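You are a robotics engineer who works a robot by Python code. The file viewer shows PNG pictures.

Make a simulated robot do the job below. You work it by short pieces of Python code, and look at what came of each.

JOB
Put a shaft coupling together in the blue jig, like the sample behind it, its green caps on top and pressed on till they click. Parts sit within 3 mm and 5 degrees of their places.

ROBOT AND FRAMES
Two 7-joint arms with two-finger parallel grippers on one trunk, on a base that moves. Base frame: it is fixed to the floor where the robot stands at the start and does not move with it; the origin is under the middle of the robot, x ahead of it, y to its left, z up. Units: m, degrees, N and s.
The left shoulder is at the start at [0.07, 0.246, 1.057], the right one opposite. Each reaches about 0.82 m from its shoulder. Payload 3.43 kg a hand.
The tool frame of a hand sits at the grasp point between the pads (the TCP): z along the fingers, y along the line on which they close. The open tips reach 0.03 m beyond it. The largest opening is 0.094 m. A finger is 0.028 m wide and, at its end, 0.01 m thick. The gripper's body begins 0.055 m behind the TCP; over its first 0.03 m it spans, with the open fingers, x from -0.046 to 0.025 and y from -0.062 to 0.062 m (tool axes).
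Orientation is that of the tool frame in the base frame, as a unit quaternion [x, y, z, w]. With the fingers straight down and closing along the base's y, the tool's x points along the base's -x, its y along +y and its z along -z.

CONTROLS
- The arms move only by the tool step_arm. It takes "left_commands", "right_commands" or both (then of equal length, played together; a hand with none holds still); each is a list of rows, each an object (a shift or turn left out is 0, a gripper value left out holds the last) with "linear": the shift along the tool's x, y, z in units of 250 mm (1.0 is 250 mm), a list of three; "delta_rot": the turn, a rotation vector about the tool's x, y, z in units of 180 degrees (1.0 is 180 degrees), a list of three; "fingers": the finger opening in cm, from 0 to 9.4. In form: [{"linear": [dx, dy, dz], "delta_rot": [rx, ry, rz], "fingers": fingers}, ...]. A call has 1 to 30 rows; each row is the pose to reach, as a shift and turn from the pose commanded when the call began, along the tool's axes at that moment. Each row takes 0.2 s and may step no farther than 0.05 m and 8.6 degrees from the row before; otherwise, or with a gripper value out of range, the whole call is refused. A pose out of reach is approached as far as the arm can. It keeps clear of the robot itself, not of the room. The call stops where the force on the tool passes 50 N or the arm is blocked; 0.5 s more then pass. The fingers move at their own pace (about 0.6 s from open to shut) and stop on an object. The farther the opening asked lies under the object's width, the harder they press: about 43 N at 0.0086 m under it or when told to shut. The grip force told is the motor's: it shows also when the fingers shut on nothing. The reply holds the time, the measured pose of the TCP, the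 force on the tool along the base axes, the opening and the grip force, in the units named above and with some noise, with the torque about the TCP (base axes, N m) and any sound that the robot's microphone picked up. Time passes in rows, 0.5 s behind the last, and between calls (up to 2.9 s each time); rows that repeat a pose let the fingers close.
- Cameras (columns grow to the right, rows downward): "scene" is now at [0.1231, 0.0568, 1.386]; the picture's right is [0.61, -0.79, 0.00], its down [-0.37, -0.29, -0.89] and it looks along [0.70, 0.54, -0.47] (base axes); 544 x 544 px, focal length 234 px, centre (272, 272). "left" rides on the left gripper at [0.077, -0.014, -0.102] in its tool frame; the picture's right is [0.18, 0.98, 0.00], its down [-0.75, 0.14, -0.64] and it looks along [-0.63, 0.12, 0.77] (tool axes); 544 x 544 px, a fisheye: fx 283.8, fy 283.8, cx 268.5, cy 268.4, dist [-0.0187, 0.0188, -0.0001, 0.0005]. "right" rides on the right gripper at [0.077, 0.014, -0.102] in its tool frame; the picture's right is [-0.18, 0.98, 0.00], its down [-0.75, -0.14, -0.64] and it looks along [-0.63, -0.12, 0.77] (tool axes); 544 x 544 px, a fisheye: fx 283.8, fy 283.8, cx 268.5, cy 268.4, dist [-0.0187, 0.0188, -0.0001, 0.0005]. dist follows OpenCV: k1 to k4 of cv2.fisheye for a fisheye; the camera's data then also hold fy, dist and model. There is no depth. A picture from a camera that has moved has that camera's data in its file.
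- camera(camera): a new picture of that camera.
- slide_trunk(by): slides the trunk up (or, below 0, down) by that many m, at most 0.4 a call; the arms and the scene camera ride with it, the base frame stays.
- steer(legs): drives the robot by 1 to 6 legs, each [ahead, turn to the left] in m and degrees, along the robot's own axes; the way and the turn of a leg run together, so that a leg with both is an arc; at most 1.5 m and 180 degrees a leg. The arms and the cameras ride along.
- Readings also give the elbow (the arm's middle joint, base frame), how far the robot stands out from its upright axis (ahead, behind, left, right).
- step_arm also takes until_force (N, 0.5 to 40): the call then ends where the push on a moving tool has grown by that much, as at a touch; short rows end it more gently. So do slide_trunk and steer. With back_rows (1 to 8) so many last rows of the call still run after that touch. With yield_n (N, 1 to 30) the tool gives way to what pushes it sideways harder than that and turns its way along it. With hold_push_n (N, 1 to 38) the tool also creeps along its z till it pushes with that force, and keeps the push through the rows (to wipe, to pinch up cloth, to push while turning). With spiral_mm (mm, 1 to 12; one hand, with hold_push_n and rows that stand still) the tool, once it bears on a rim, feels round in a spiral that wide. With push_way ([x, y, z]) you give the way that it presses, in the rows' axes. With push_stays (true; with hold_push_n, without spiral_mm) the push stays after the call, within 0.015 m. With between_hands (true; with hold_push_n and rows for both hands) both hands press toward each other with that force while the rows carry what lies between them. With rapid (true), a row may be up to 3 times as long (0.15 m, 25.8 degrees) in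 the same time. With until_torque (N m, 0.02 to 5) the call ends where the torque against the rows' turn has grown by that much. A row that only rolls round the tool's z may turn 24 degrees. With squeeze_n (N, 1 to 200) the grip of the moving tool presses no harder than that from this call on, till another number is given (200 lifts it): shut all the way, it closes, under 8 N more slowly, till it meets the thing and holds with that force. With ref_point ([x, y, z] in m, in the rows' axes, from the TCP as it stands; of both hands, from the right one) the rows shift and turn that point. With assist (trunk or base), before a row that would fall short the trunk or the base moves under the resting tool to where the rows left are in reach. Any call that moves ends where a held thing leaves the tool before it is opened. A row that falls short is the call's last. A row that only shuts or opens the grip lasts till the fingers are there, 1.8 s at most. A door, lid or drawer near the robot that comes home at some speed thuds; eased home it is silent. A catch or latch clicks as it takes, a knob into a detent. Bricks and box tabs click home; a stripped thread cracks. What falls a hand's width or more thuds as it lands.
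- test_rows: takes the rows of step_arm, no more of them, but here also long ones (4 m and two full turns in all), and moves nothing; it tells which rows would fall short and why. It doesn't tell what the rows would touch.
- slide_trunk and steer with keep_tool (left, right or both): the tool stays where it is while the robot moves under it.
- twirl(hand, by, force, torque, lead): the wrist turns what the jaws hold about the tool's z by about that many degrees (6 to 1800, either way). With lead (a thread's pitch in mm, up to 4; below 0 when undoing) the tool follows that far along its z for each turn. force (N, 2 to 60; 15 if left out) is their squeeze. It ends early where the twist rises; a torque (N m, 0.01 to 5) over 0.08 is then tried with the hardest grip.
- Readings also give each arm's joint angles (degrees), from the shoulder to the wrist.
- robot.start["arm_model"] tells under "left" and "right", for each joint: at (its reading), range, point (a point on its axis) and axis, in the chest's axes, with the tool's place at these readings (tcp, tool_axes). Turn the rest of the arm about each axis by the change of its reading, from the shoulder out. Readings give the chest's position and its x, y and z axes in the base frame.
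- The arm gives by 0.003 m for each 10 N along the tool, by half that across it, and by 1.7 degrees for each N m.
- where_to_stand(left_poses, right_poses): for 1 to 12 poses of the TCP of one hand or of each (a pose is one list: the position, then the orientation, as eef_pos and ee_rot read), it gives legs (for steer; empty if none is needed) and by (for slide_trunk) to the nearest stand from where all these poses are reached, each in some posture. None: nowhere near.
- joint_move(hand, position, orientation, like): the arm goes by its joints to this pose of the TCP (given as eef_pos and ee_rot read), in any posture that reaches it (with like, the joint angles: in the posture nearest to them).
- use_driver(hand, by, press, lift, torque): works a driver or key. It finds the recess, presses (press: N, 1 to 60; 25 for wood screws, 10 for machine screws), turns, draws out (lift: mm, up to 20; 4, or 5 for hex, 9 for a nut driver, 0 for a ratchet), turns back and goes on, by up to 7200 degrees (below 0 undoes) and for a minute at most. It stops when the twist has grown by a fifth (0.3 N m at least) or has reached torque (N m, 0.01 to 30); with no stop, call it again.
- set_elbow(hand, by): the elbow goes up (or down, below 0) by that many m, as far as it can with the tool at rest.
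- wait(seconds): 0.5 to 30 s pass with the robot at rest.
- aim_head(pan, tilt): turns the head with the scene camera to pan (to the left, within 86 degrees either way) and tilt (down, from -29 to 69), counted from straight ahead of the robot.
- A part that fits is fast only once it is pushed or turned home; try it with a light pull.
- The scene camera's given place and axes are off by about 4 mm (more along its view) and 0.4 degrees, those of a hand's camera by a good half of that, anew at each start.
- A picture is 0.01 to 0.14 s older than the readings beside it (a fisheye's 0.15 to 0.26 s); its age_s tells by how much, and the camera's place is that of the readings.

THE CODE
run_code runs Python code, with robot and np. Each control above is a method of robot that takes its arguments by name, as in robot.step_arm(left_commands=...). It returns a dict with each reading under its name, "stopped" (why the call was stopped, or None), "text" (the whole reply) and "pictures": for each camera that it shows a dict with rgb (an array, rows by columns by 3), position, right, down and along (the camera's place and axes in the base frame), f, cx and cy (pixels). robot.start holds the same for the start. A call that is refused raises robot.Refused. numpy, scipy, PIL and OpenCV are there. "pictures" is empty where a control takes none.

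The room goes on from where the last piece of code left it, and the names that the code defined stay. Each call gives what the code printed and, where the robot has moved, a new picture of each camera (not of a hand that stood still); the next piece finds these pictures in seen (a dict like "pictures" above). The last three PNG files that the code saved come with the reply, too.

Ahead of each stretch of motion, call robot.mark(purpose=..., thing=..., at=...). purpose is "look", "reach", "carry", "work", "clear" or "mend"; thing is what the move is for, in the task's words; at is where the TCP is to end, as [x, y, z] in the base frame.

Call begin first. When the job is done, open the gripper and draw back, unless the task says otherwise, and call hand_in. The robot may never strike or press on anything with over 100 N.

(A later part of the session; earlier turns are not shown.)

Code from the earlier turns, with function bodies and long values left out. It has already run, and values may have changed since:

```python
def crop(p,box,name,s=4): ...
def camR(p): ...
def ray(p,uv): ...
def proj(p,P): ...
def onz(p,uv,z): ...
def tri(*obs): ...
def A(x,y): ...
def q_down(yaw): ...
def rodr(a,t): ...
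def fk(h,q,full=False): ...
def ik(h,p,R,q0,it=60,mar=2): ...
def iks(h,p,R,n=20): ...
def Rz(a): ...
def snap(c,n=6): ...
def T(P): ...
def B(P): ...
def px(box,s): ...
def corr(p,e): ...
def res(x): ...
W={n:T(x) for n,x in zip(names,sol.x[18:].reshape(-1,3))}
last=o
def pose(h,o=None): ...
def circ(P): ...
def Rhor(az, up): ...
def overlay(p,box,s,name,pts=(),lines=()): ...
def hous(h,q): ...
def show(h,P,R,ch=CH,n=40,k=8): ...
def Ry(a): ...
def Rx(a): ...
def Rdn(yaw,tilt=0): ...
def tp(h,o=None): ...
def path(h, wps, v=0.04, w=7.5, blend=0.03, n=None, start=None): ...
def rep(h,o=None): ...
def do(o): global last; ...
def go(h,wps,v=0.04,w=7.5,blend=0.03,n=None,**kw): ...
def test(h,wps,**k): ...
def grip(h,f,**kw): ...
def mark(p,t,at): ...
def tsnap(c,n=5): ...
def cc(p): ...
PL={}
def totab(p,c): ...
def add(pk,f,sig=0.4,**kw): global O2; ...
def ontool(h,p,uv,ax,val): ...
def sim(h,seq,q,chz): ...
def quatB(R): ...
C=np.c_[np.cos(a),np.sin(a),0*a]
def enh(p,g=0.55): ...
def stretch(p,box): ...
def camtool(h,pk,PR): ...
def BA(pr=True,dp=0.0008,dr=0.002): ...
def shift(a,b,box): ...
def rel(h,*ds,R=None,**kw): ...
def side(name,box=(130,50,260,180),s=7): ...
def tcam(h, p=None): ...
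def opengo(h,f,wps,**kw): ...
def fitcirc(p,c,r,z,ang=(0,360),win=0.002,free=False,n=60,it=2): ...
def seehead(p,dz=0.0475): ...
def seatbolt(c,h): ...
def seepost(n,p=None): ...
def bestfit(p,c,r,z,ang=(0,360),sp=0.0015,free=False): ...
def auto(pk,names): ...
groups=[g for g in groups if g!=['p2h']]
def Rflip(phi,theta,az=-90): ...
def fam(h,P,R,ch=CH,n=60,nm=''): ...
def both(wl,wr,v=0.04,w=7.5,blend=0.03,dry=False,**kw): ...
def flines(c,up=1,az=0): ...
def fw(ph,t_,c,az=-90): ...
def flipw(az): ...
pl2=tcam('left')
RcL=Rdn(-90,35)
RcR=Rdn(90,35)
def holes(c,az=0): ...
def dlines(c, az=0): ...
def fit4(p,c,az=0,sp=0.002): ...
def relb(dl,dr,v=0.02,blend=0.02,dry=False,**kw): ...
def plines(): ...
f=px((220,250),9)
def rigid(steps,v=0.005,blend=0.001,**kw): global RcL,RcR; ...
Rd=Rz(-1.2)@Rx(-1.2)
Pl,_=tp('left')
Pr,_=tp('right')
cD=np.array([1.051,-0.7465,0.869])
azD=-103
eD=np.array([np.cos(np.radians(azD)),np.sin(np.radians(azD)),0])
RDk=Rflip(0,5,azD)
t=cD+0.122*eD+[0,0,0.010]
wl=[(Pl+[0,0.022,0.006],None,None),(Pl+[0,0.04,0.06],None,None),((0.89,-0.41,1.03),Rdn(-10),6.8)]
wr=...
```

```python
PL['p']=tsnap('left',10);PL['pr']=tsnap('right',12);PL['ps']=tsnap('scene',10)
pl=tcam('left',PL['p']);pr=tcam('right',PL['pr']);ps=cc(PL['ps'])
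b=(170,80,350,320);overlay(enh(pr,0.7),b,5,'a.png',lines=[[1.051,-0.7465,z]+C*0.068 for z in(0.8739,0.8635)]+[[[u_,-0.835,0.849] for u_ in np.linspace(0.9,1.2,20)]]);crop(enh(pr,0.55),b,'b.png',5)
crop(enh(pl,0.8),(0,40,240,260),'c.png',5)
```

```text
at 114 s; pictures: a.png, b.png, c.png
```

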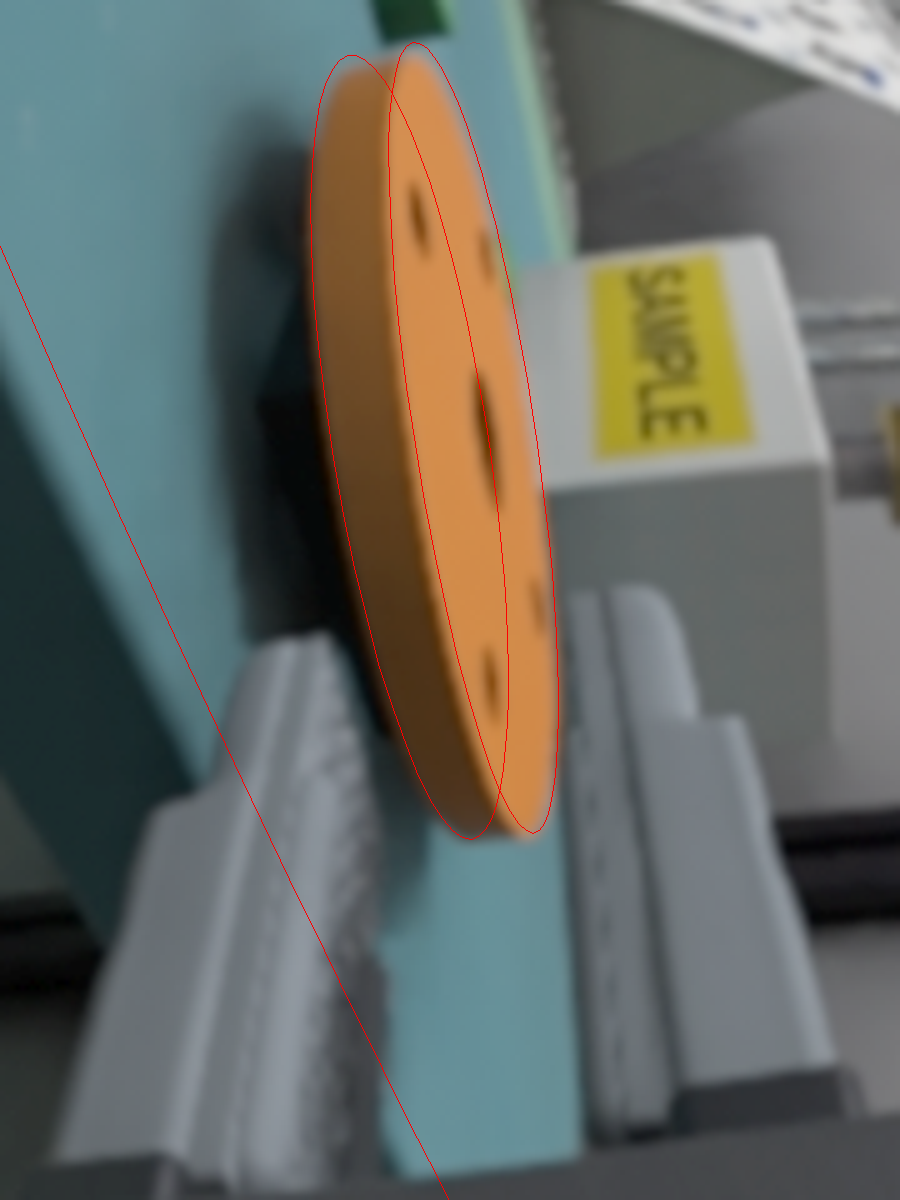

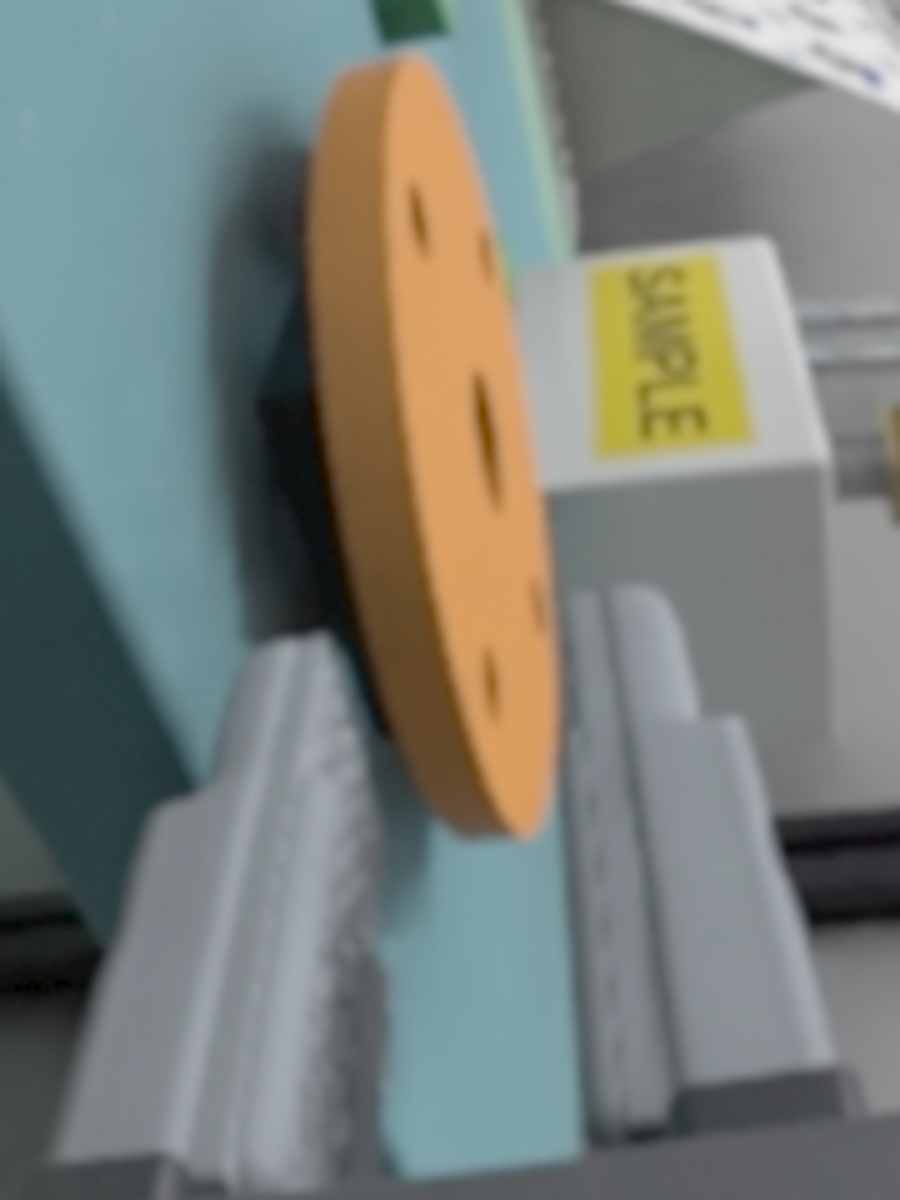

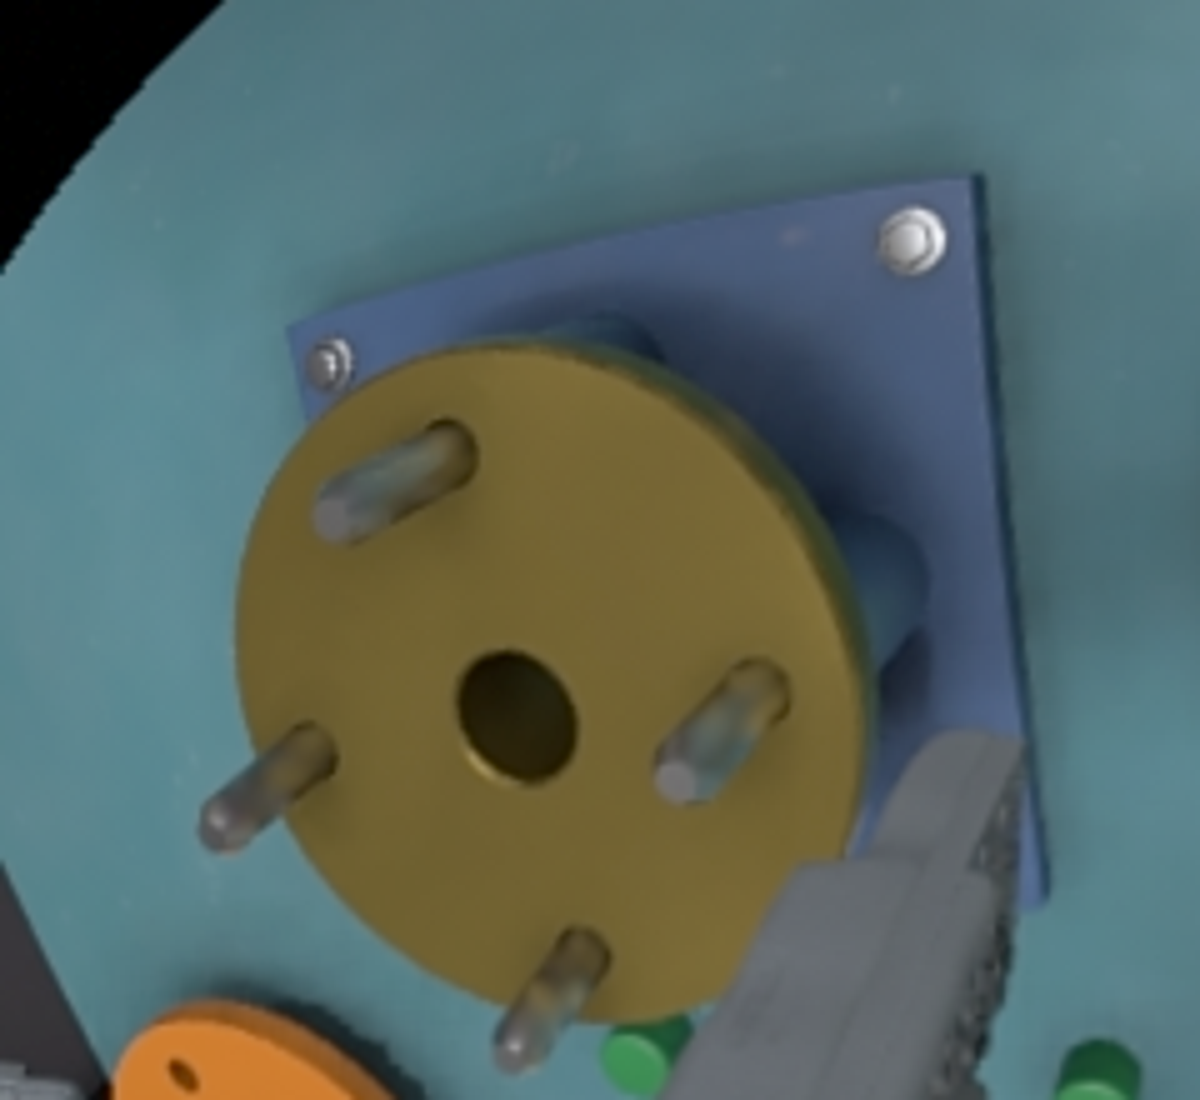

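```python
f=px((170,80),5)
for z in(0.845,0.847,0.849):
    print(z,'edge',[onz(pr,x,z)[:2] for x in[f(0,375),f(100,605),f(195,785),(112,0)]],'block',onz(pr,f(258,400),z)[:2],onz(pr,f(383,738),z)[:2],'scene edge',[onz(ps,x,z)[:2] for x in[(407,379),(343,214)]],'left',[onz(pl2,x,z)[:2] for x in[(211,186),(300,203)]])
print([ontool('right',pr,f(*x),2,0.03) for x in[(330,635),(568,595),(255,645)]],[ontool('right',pr,f(*x),0,0.014) for x in[(205,790),(155,812),(695,715),(740,715)]])
```

```text
0.845 edge [array([ 0.977 , -0.8378]), array([ 1.0052, -0.8398]), array([ 1.0345, -0.8389]), array([ 0.8992, -0.8305])] block [ 1.0235 -0.77  ] [ 1.0984 -0.7684] scene edge [array([ 0.7231, -0.835 ]), array([ 1.3255, -0.8355])] left [array([ 0.7208, -0.8391]), array([ 0.8883, -0.8499])]
0.847 edge [array([ 0.9753, -0.8415]), array([ 1.0025, -0.8434]), array([ 1.0309, -0.8425]), array([ 0.9   , -0.8344])] block [ 1.0203 -0.7758] [ 1.0928 -0.7742] scene edge [array([ 0.7227, -0.8339]), array([ 1.323 , -0.8344])] left [array([ 0.7213, -0.8358]), array([ 0.8875, -0.8465])]
0.849 edge [array([ 0.9736, -0.8451]), array([ 0.9999, -0.8469]), array([ 1.0274, -0.8461]), array([ 0.9007, -0.8382])] block [ 1.0171 -0.7816] [ 1.0872 -0.78  ] scene edge [array([ 0.7223, -0.8328]), array([ 1.3205, -0.8332])] left [array([ 0.7218, -0.8324]), array([ 0.8868, -0.843 ])]
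[array([ 0.0128, -0.013 ,  0.03  ]), array([0.0127, 0.0128, 0.03  ]), array([ 0.0134, -0.0213,  0.03  ])] [array([ 0.014 , -0.0218,  0.0008]), array([ 0.014 , -0.0263, -0.0014]), array([ 0.014 ,  0.0227, -0.0001]), array([ 0.014 ,  0.0265, -0.0012])]
at 114 s; pictures: none, as the robot has not moved
```

```python
cD=np.array([1.0515,-0.7465,0.0]);RDk=Rflip(0,8.5,azD)
o=go('right',[(cD+0.102*eD+[0,0,0.8805],RDk,None),(cD+0.102*eD+[0,0,0.870],None,None)],v=0.005,blend=0.002,until_force=3)
```

```text
right p [ 1.0296 -0.8435  0.8758] z [ 0.218  0.965 -0.144] y [0.03  0.141 0.99 ] F [0.  0.  1.2] M [0.03 0.01 0.03] w 0.0242 0.0 q [72.2, 61.2, 73.2, 60.3, 34.9, -91.3, -4.3] chz 1.1374 stopped in row 9 (right hand): the force on the tool changed by as much as was asked; the commanded pose now lies on the row's line, as far along as the tool got ["right joints allow a turn about the tool's z of: [180.0, -180.0]", "stopped in row 9 (right hand): the force on the tool changed by as much as was asked; the commanded pose now lies on the row's line, as far along as the tool got"]
at 117 s; pictures: scene, right
```

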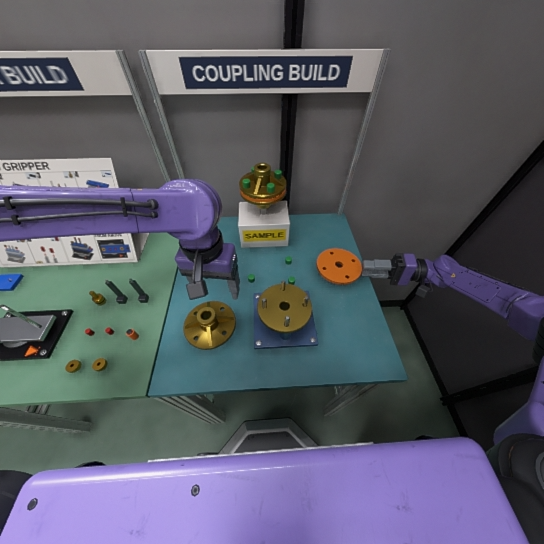

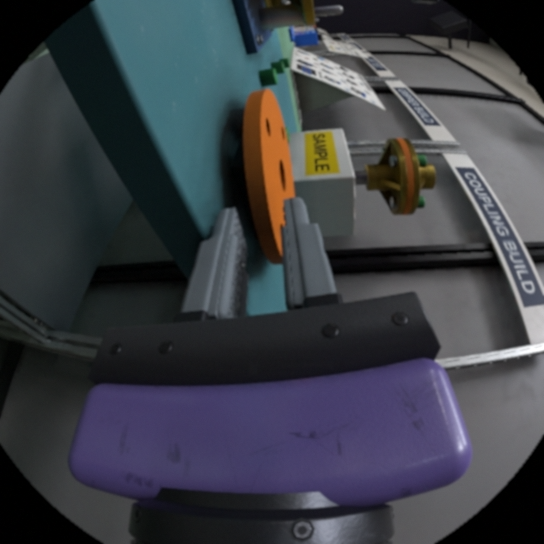

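```python
pr=tcam('right',tsnap('right',10));b=(190,80,330,290);P,R=tp('right');tipL=P+R@[0,-0.0122,0.03];print(tipL,np.linalg.norm((tipL-cD)[:2]))
overlay(enh(pr,0.6),b,5,'a.png',lines=[cD+[0,0,z]+C*0.0675 for z in(0.8735,0.8632)])
```

```text
[ 1.0358 -0.8163  0.8594] 0.07152037168249524
at 117 s; pictures: a.png
```

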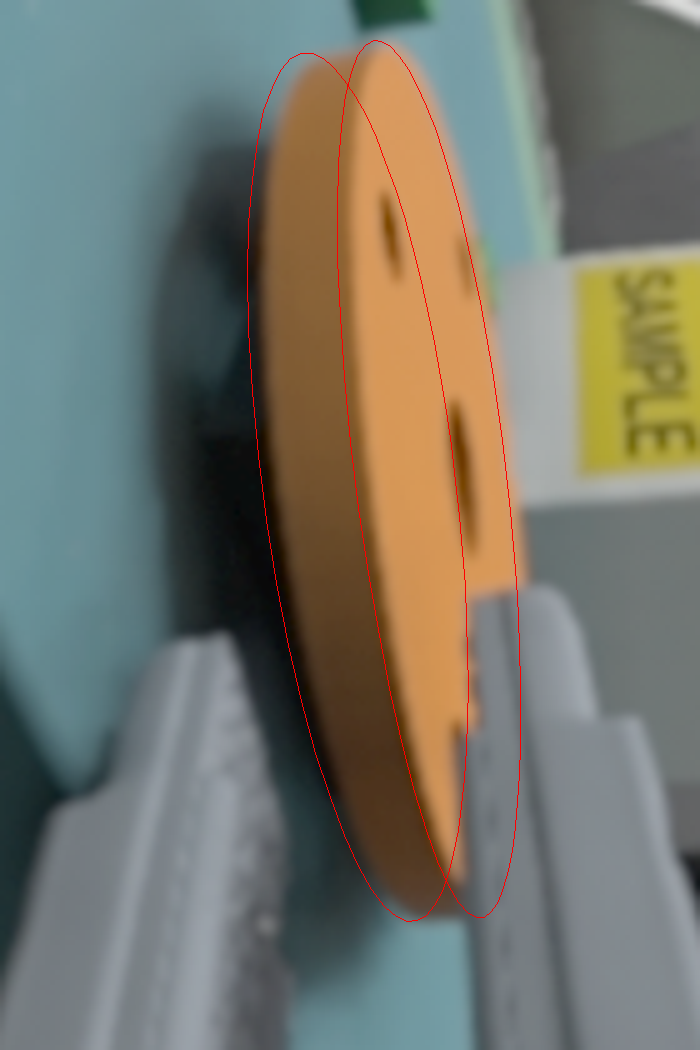

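```python
P,R=tp('right')
o=go('right',[(P-0.002*eD+[0,0,0.0013],None,None),(P-0.0235*eD+[0,0,0.0013],None,None)],v=0.005,blend=0.001,until_force=5)
if not o['stopped']:
    P,R=tp('right');go('right',[(P-0.0015*eD+[0,0,0.001],Rflip(0,0,azD),None)],w=4)
    grip('right',0,squeeze_n=35)
```

```text
right p [ 1.034  -0.8204  0.8783] z [ 0.219  0.965 -0.146] y [0.03  0.143 0.989] F [-0.3  0.7 -0.5] M [-0.02  0.01  0.  ] w 0.0243 0.0 q [73.4, 60.7, 72.7, 63.8, 33.2, -86.4, -6.1] chz 1.1374 None ["right joints allow a turn about the tool's z of: [190.0, -180.0]"]
right p [ 1.0343 -0.82    0.8789] z [ 0.225  0.974 -0.004] y [0.003 0.003 1.   ] F [ 0.5 -0.2 -0.1] M [-0.03 -0.02 -0.01] w 0.0246 0.3 q [68.1, 57.9, 75.9, 59.0, 43.0, -94.1, -6.5] chz 1.1374 None ["right joints allow a turn about the tool's z of: [180.0, -170.0]"]
right p [ 1.0355 -0.8213  0.8789] z [ 0.225  0.974 -0.   ] y [ 0.003 -0.001  1.   ] F [-0.5  0.2 -0.5] M [-0.16  0.01 -0.02] w 0.0096 28.7 q [67.9, 57.6, 75.9, 58.5, 43.3, -94.5, -6.1] chz 1.1374 None ["right joints allow a turn about the tool's z of: [180.0, -170.0]"]
at 121 s; pictures: scene, right
```

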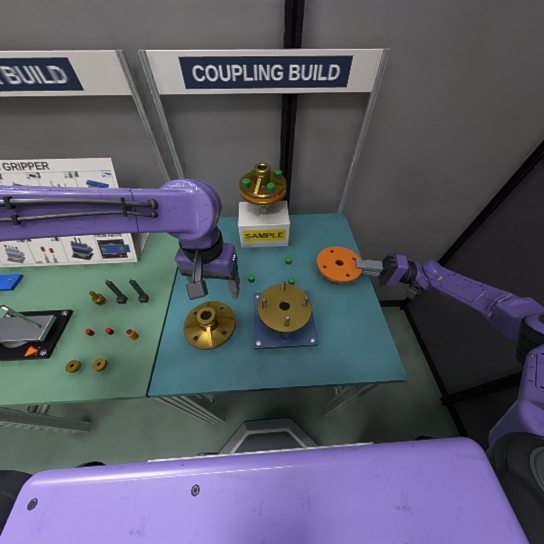

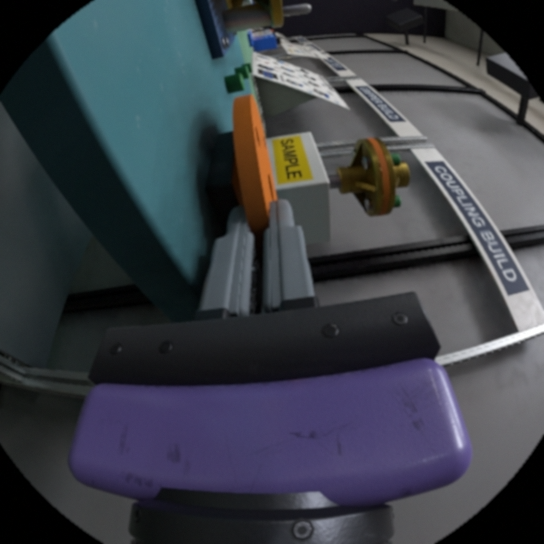

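```python
P,R=tp('right');J=np.array([0.8923,-0.5603,0.906]);azP=-117.4;eP=np.array([np.cos(np.radians(azP)),np.sin(np.radians(azP)),0])
t=np.r_[J[:2],0.968]+0.0767*eP
wp=[(P+[0,0,0.085],None,None),(t+0.02*eP+[0.01,0,0.012],Rflip(0,-0.3,azP),None),(t,None,None)]
r_=robot.test_rows(right_commands=path('right',wp+[(t-[0,0,0.036],None,None)]))['text'];print(r_)
if 'every row' in r_:
    mark('carry','orange disc',t-[0,0,0.036]);go('right',wp,v=0.03);print(T(last['right_elbow']))
```

```text
every row is in reach
right p [ 0.8561 -0.6259  0.9666] z [0.462 0.887 0.002] y [-0.004 -0.     1.   ] F [ 0.6  0.9 -2.1] M [-0.1   0.08 -0.03] w 0.0096 27.9 q [76.0, 87.0, 66.0, 138.1, 55.3, -27.9, -72.9] chz 1.1375 None ["right joints allow a turn about the tool's z of: [240.0, -100.0]"]
[ 0.5887 -1.0364  1.1183]
at 125 s; pictures: scene, right
```

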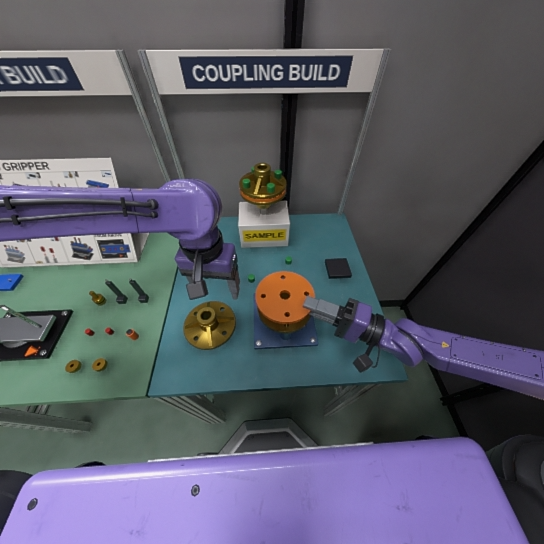

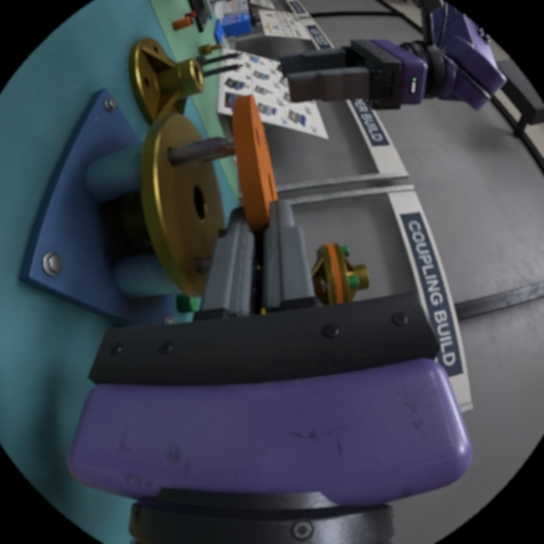

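```python
PL['q']=tsnap('left',10);PL['qr']=tsnap('right',12);PL['qs']=tsnap('scene',10)
print('left drift',shift(PL['p'],PL['q'],(240,70,400,210)),'scene',shift(PL['ps'],PL['qs'],(170,300,240,400)))
pq=dict(cc(PL['p']));pq['rgb']=PL['q']['rgb'];pr=tcam('right',PL['qr']);ps=cc(PL['qs'])
P,R=tp('right');c0=P+0.0767*R[:,2]+[0,0,0.005];print(c0)
cl,al=fit4(pq,c0,sp=0.003);cs,as_=fit4(ps,c0)
f=px((0,40),5);print('tips',[onz(pq,f(*x),0.952) for x in[(513,1054),(676,783),(216,833),(333,520)]])
overlay(enh(pq,0.8),(0,60,200,290),5,'a.png',lines=dlines(cl,al)[3:]+dlines(cl,al)[:1]);overlay(enh(pr,0.7),(150,70,330,290),5,'b.png',lines=dlines(c0)[:2]+plines())
```

```text
left drift [-1.119   1.0588] scene [0.0877 0.0244]
[ 0.8915 -0.5579  0.9717]
centre [ 0.8927 -0.5612  0.9717] az [0.93 0.23 0.07 0.44] 0.42 r [0.0498 0.0501 0.05   0.0509]
centre [ 0.8913 -0.5582  0.9717] az [-1.26  1.02 -0.61  1.27] 0.1 r [0.05   0.0503 0.0502 0.0498]
tips [array([ 0.9433, -0.5573,  0.952 ]), array([ 0.8938, -0.5098,  0.952 ]), array([ 0.8943, -0.608 ,  0.952 ]), array([ 0.845 , -0.5599,  0.952 ])]
at 125 s; pictures: a.png, b.png
```

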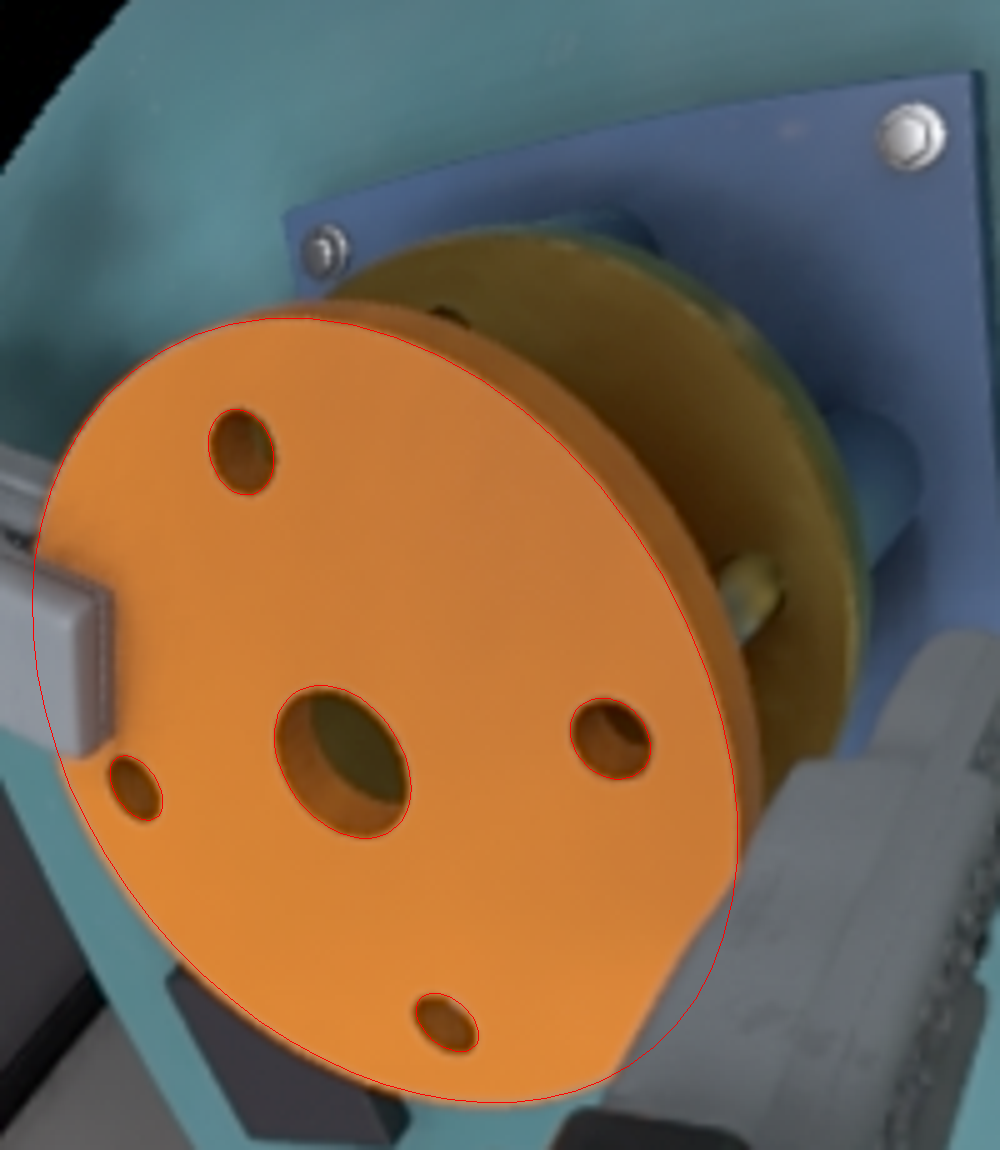

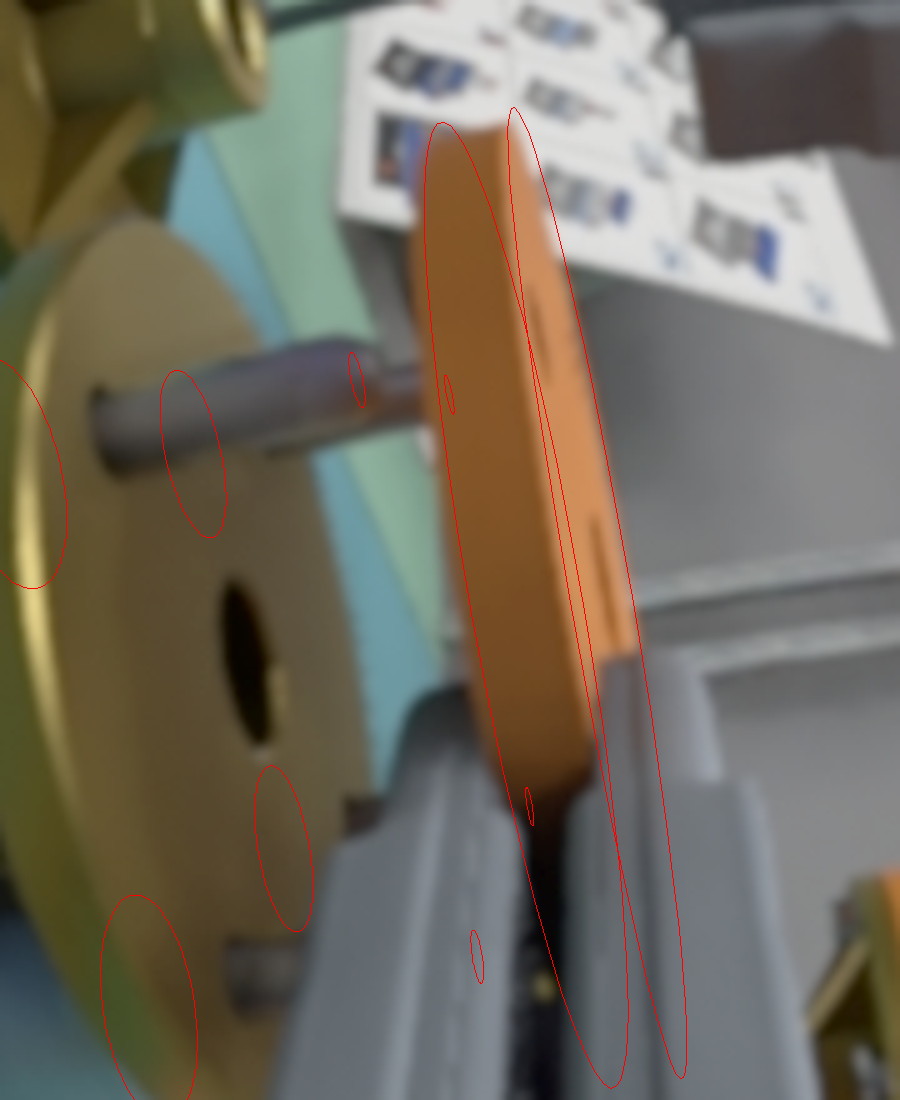

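```python
auto('p',['hL1','hL2','hL3']);auto('q',['hL1','hL2','hL3'])
f=px((0,40),5);add('p',f,sFL=(907,243),sFR=(323,367),tL=(676,783),tF=(333,520),tR=(216,833),tB=(513,1054))
f=px((0,60),5);add('q',f,sFL=(905,138),sFR=(318,253))
idt=lambda x,y:(x,y)
for k,h in zip('BLFR',holes(cl,al)):
    add('q',idt,0.25,**{'e'+k:proj(pq,bestfit(pq,h,0.0063,h[2])[0])})
for k,h in zip('BLFR',holes(cs,as_)):
    add('qs',idt,0.3,**{'e'+k:proj(ps,bestfit(ps,h,0.0063,h[2])[0])})
crop(enh(cc(PL['ps']),0.8),(240,265,330,355),'a.png',11);crop(enh(ps,0.8),(240,265,330,355),'b.png',11);crop(enh(pr,0.8),(20,80,260,290),'c.png',5)
```

```text
p hL1 [-1.5  0.3] 6.12 0.08
p hL2 [-0.6  0.3] 6.36 0.09
p hL3 [-0.4  1.5] 6.1 0.09
q hL1 [ 0.3 -0.4] 6.09 0.09
q hL2 [ 0.2 -0.3] 6.2 0.09
q hL3 [ 0.3 -0.1] 6.17 0.13
at 125 s; pictures: a.png, b.png, c.png
```

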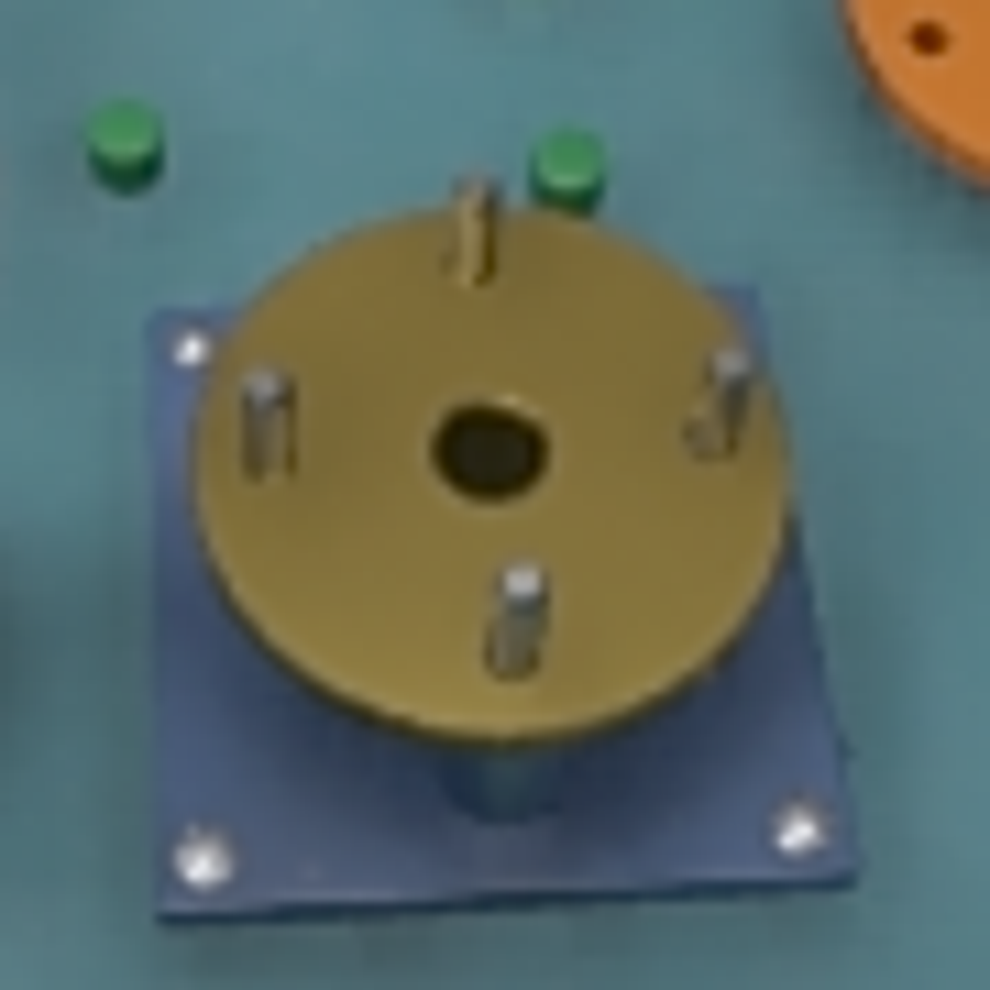

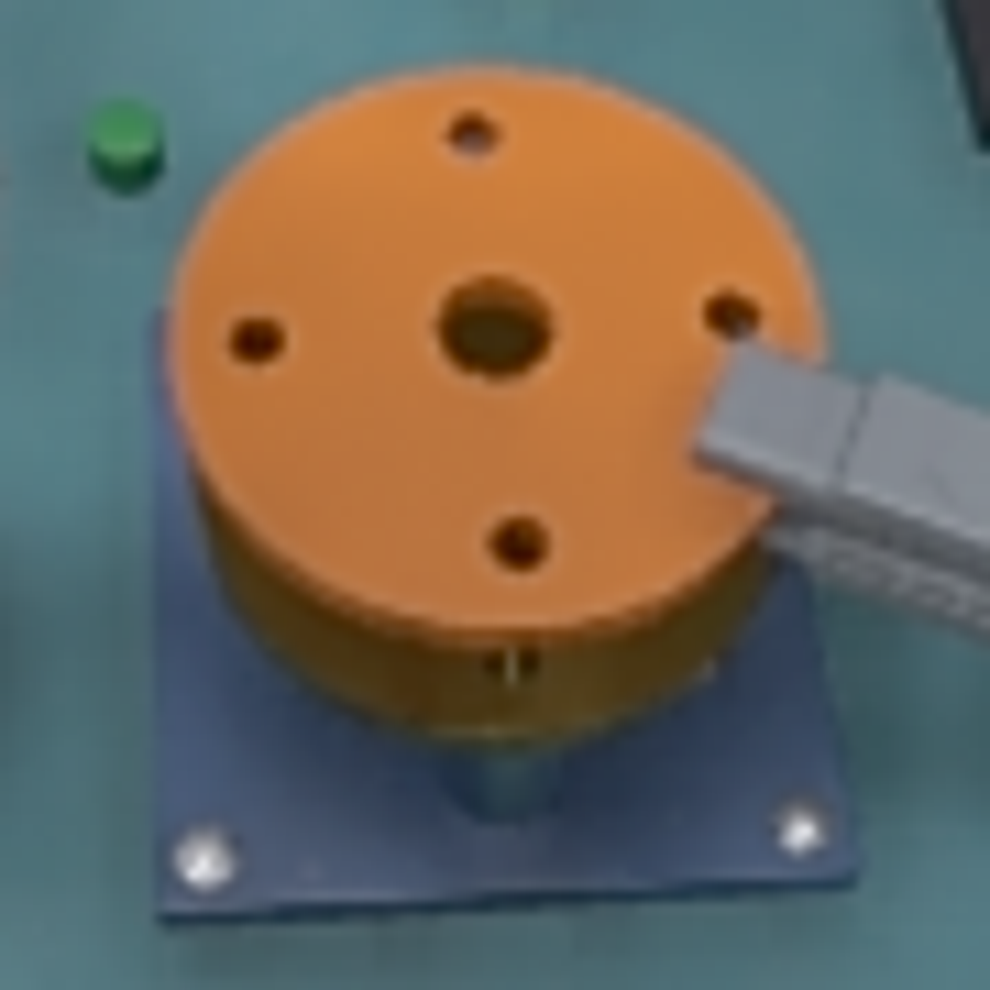

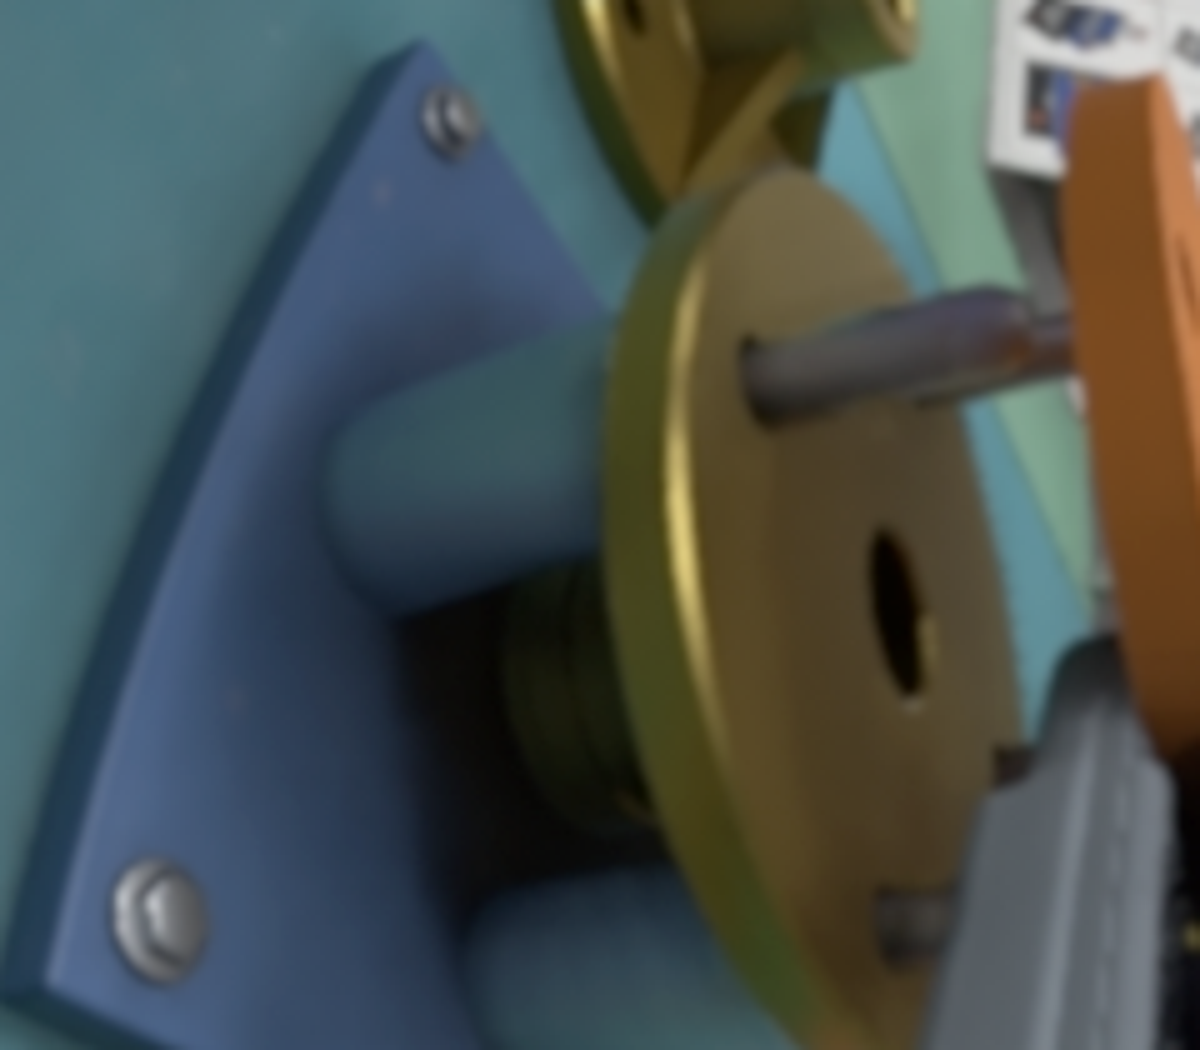

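```python
f=px((240,265),11)
add('ps',f,0.25,sFL=(205,859),sFR=(801,829),c2=(125,129),tL=(264,384),tR=(731,364),tF=(521,580),tB=(479,186))
add('qs',f,0.25,sFL=(205,859),sFR=(802,829),c2=(125,129),eL=(258,340),eR=(733,314),eF=(519,546),eB=(473,135))
add('qr',px((20,80),5),sFL=(460,117),sFR=(179,914),tF=(1022,326));add('qr',px((150,70),5),0.6,eF=(541,342))
groups+=[['tF','tL','tR','tB'],['eF','eL','eR','eB']]
BA(pr=False,dp=0.001)
for k in 'FLRB': print(k,W['t'+k],W['e'+k],W['t'+k]-W['e'+k])
```

```text
cost 181.384063385974 238
[[ 0.0032 -0.0003  0.0049 -0.0054 -0.0004 -0.0084]
 [ 0.0002 -0.0003  0.005  -0.0012 -0.0044  0.0014]
 [ 0.0035  0.0003 -0.0058 -0.0016  0.0045  0.0019]]
1left [ 0.9 -0.2  0.1  2.3  1.1  0.6]; 1right [-1.1 -0.3  0.7  0.4  1.4 -1.3]; 1scene [-0.4  0.3 -1.5 -0.7  0.2  0.1]; c [ 0.7 -0.6 -0.2  0.3  0.3  1.7]; d [ 1.9  0.4  1.1 -0.4  0.8 -0.1]; e [ 1.8 -1.5  1.4 -0.2  1.6  2.2]; f [-0.1 -0.2  1.4  1.   0.9 -1.7]; g [-0.2  2.7 -2.9 -1.   0.7 -1.9]; h [-0.   1.2 -0.4 -0.4  0.8  1.9]; i [-1.1 -0.4 -0.3 -0.4  0.4 -2.1]; j [-0.4  0.7 -1.2 -0.7 -2.1 -1.4]; k [ 0.2 -1.  -0.8  0.2  0.3 -0.2]; l [ 0.3 -0.7  0.7 -1.5 -2.  -1.5]; m [-0.3  0.5  0.3 -0.1 -0.7 -0.3]; o [0.2 1.1 0.1 0.1 0.3 0.2]; or [-1.8  0.4  0.1 -0.4 -1.   1.4]; os [0.3 0.  0.9 0.4 0.3 0.3]; p [ 0.2 -0.1 -0.1 -0.8 -8.  10.3]; ps [-0.2  0.2  0.6 -0.3 -0.5 -1.4]; q [ 0.3 -0.4  0.6  0.8  0.9 -0.1]; qr [ 0.1  0.7 -1.6 -1.4 -0.4  0.4]; qs [ 0.7 -0.6 -0.  -0.2 -0.1 -0.1]; 
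  bad 1right sBL [0.4192 1.0678]
  bad 1right c1 [-0.6874  1.124 ]
  bad 1left sFL [-1.0471  0.1958]
  bad o fR [ 1.8348 -0.0583]
F [ 0.8433 -0.5602  0.9526] [ 0.8429 -0.5601  0.9726] [ 0.0004 -0.0001 -0.02  ]
L [ 0.8931 -0.5108  0.9525] [ 0.8925 -0.5102  0.9727] [ 0.0006 -0.0006 -0.0201]
R [ 0.8923 -0.6099  0.9525] [ 0.8928 -0.61    0.9728] [-0.0005  0.0001 -0.0203]
B [ 0.9422 -0.5598  0.9525] [ 0.9427 -0.5602  0.9728] [-0.0005  0.0004 -0.0203]
at 125 s; pictures: none, as the robot has not moved
```

```python
o=rel('right',(0,0,-0.037),v=0.005,until_force=5)
```

```text
right p [ 0.8561 -0.6278  0.955 ] z [0.465 0.885 0.004] y [-0.002 -0.004  1.   ] F [-0.6 -1.6 -2.3] M [-0.17  0.07 -0.04] w 0.0096 28.1 q [74.9, 85.5, 64.9, 136.5, 57.3, -30.0, -75.0] chz 1.1374 stopped in row 6 (right hand): the force on the tool changed by as much as was asked; the commanded pose now lies on the row's line, as far along as the tool got ["right joints allow a turn about the tool's z of: [250.0, -90.0]", "stopped in row 6 (right hand): the force on the tool changed by as much as was asked; the commanded pose now lies on the row's line, as far along as the tool got"]
at 126 s; pictures: scene, right
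```

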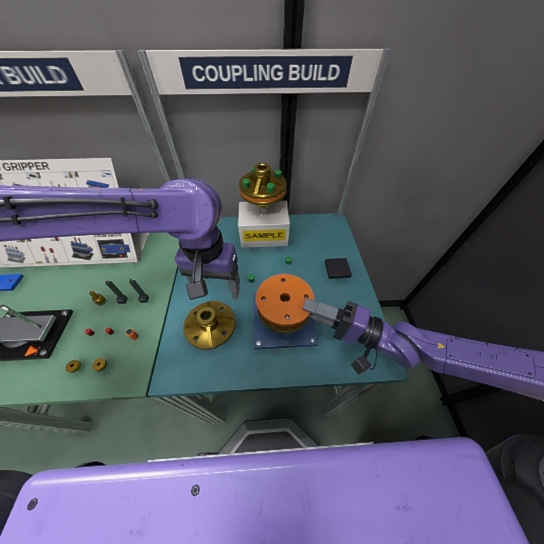

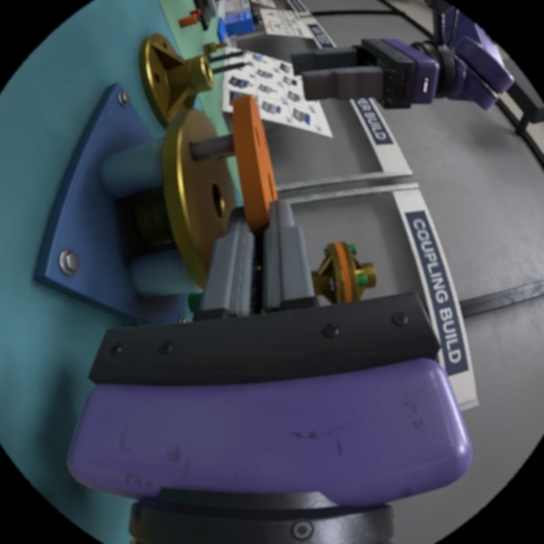

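```python
q2=dict(cc(PL['q']));q2['rgb']=tsnap('left',8)['rgb'];s2=dict(cc(PL['qs']));s2['rgb']=tsnap('scene',8)['rgb']
print(shift(PL['q'],q2,(240,70,400,210)),shift(PL['qs'],s2,(170,300,240,400)))
c1_=np.array([0.8927,-0.5601,0.9727]);fit4(cc(PL['q']),c1_);fit4(cc(PL['qs']),c1_)
c1_[2]-=0.0116;fit4(q2,c1_);fit4(s2,c1_)
crop(enh(q2,0.8),(0,60,200,290),'a.png',4);crop(enh(s2,0.8),(240,265,330,355),'b.png',9);crop(enh(tsnap('right'),0.7),(150,70,330,290),'c.png',4)
```

```text
[ 0.303  -0.0981] [-0.1094 -0.1368]
centre [ 0.8931 -0.5616  0.9727] az [-0.29  0.25 -0.48  0.22] -0.07 r [0.0501 0.0504 0.0501 0.0506]
centre [ 0.8935 -0.5603  0.9727] az [0.04 0.04 0.25 0.43] 0.19 r [0.0501 0.05   0.0504 0.0498]
centre [ 0.892  -0.5573  0.9611] az [-0.51  0.55 -0.64  0.22] -0.1 r [0.0499 0.0495 0.0497 0.0496]
centre [ 0.8926 -0.5597  0.9611] az [ 0.5   1.3  -0.76  0.48] 0.38 r [0.0504 0.0496 0.0497 0.0507]
at 126 s; pictures: a.png, b.png, c.png
```

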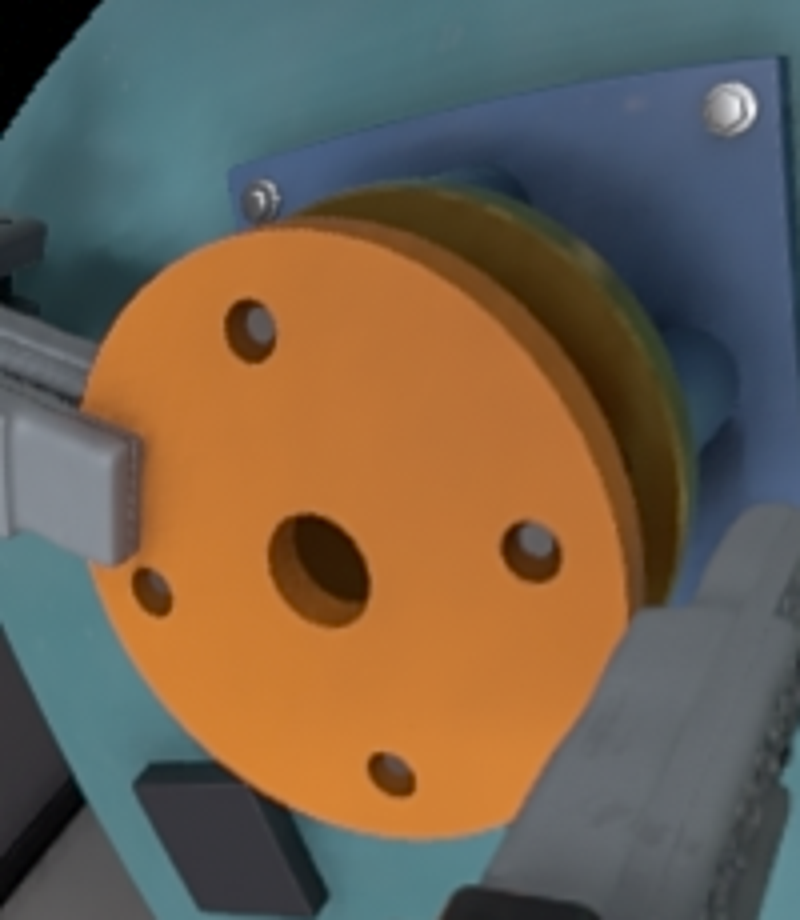

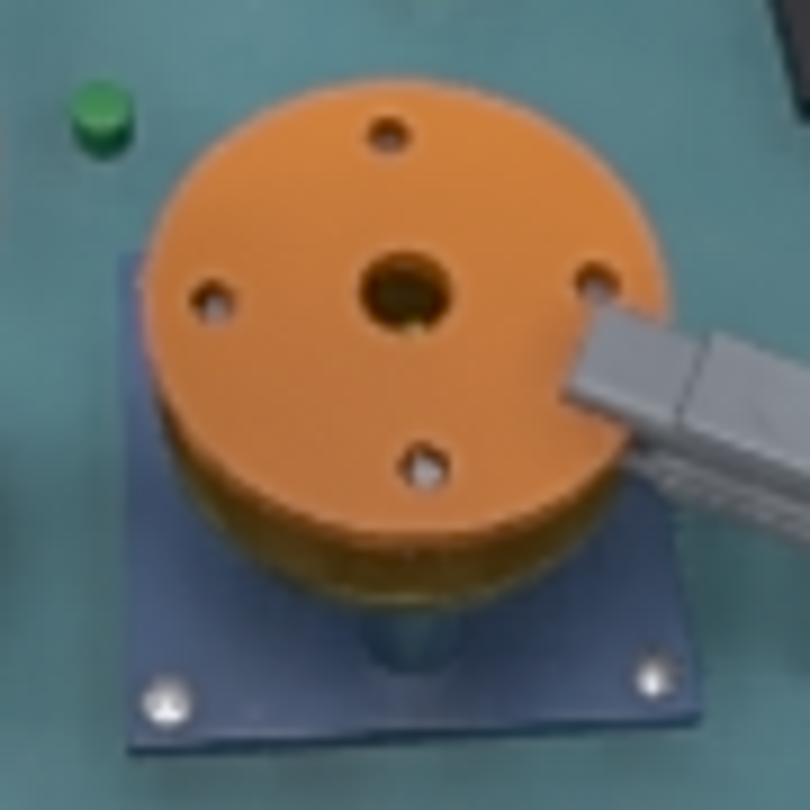

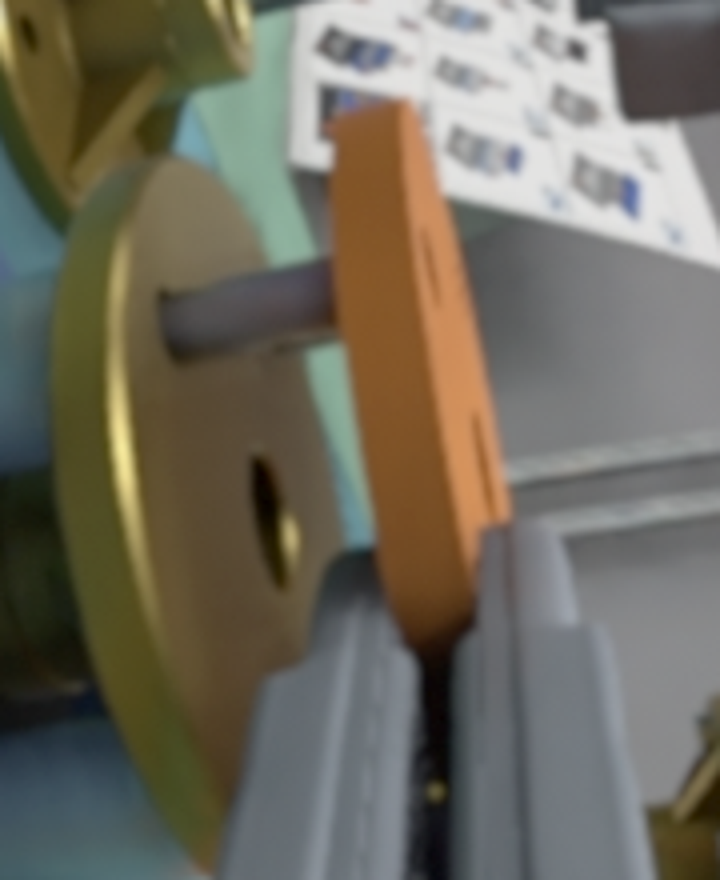

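```python
o=rel('right',(-0.0002,-0.0006,-0.002),(-0.0002,-0.0006,-0.026),v=0.004,blend=0.001,until_force=8,yield_n=2)
```

```text
right p [ 0.8562 -0.6278  0.9359] z [0.466 0.885 0.011] y [-0.008 -0.008  1.   ] F [1.3 0.2 1.9] M [-0.05  0.05 -0.05] w 0.0096 28.9 q [73.0, 83.1, 63.5, 133.7, 59.5, -33.5, -77.7] chz 1.1374 stopped in row 9 (right hand): the force on the tool changed by as much as was asked; the commanded pose now lies on the row's line, as far along as the tool got ["right joints allow a turn about the tool's z of: [250.0, -90.0]", "stopped in row 9 (right hand): the force on the tool changed by as much as was asked; the commanded pose now lies on the row's line, as far along as the tool got"]
at 128 s; pictures: scene, right
```

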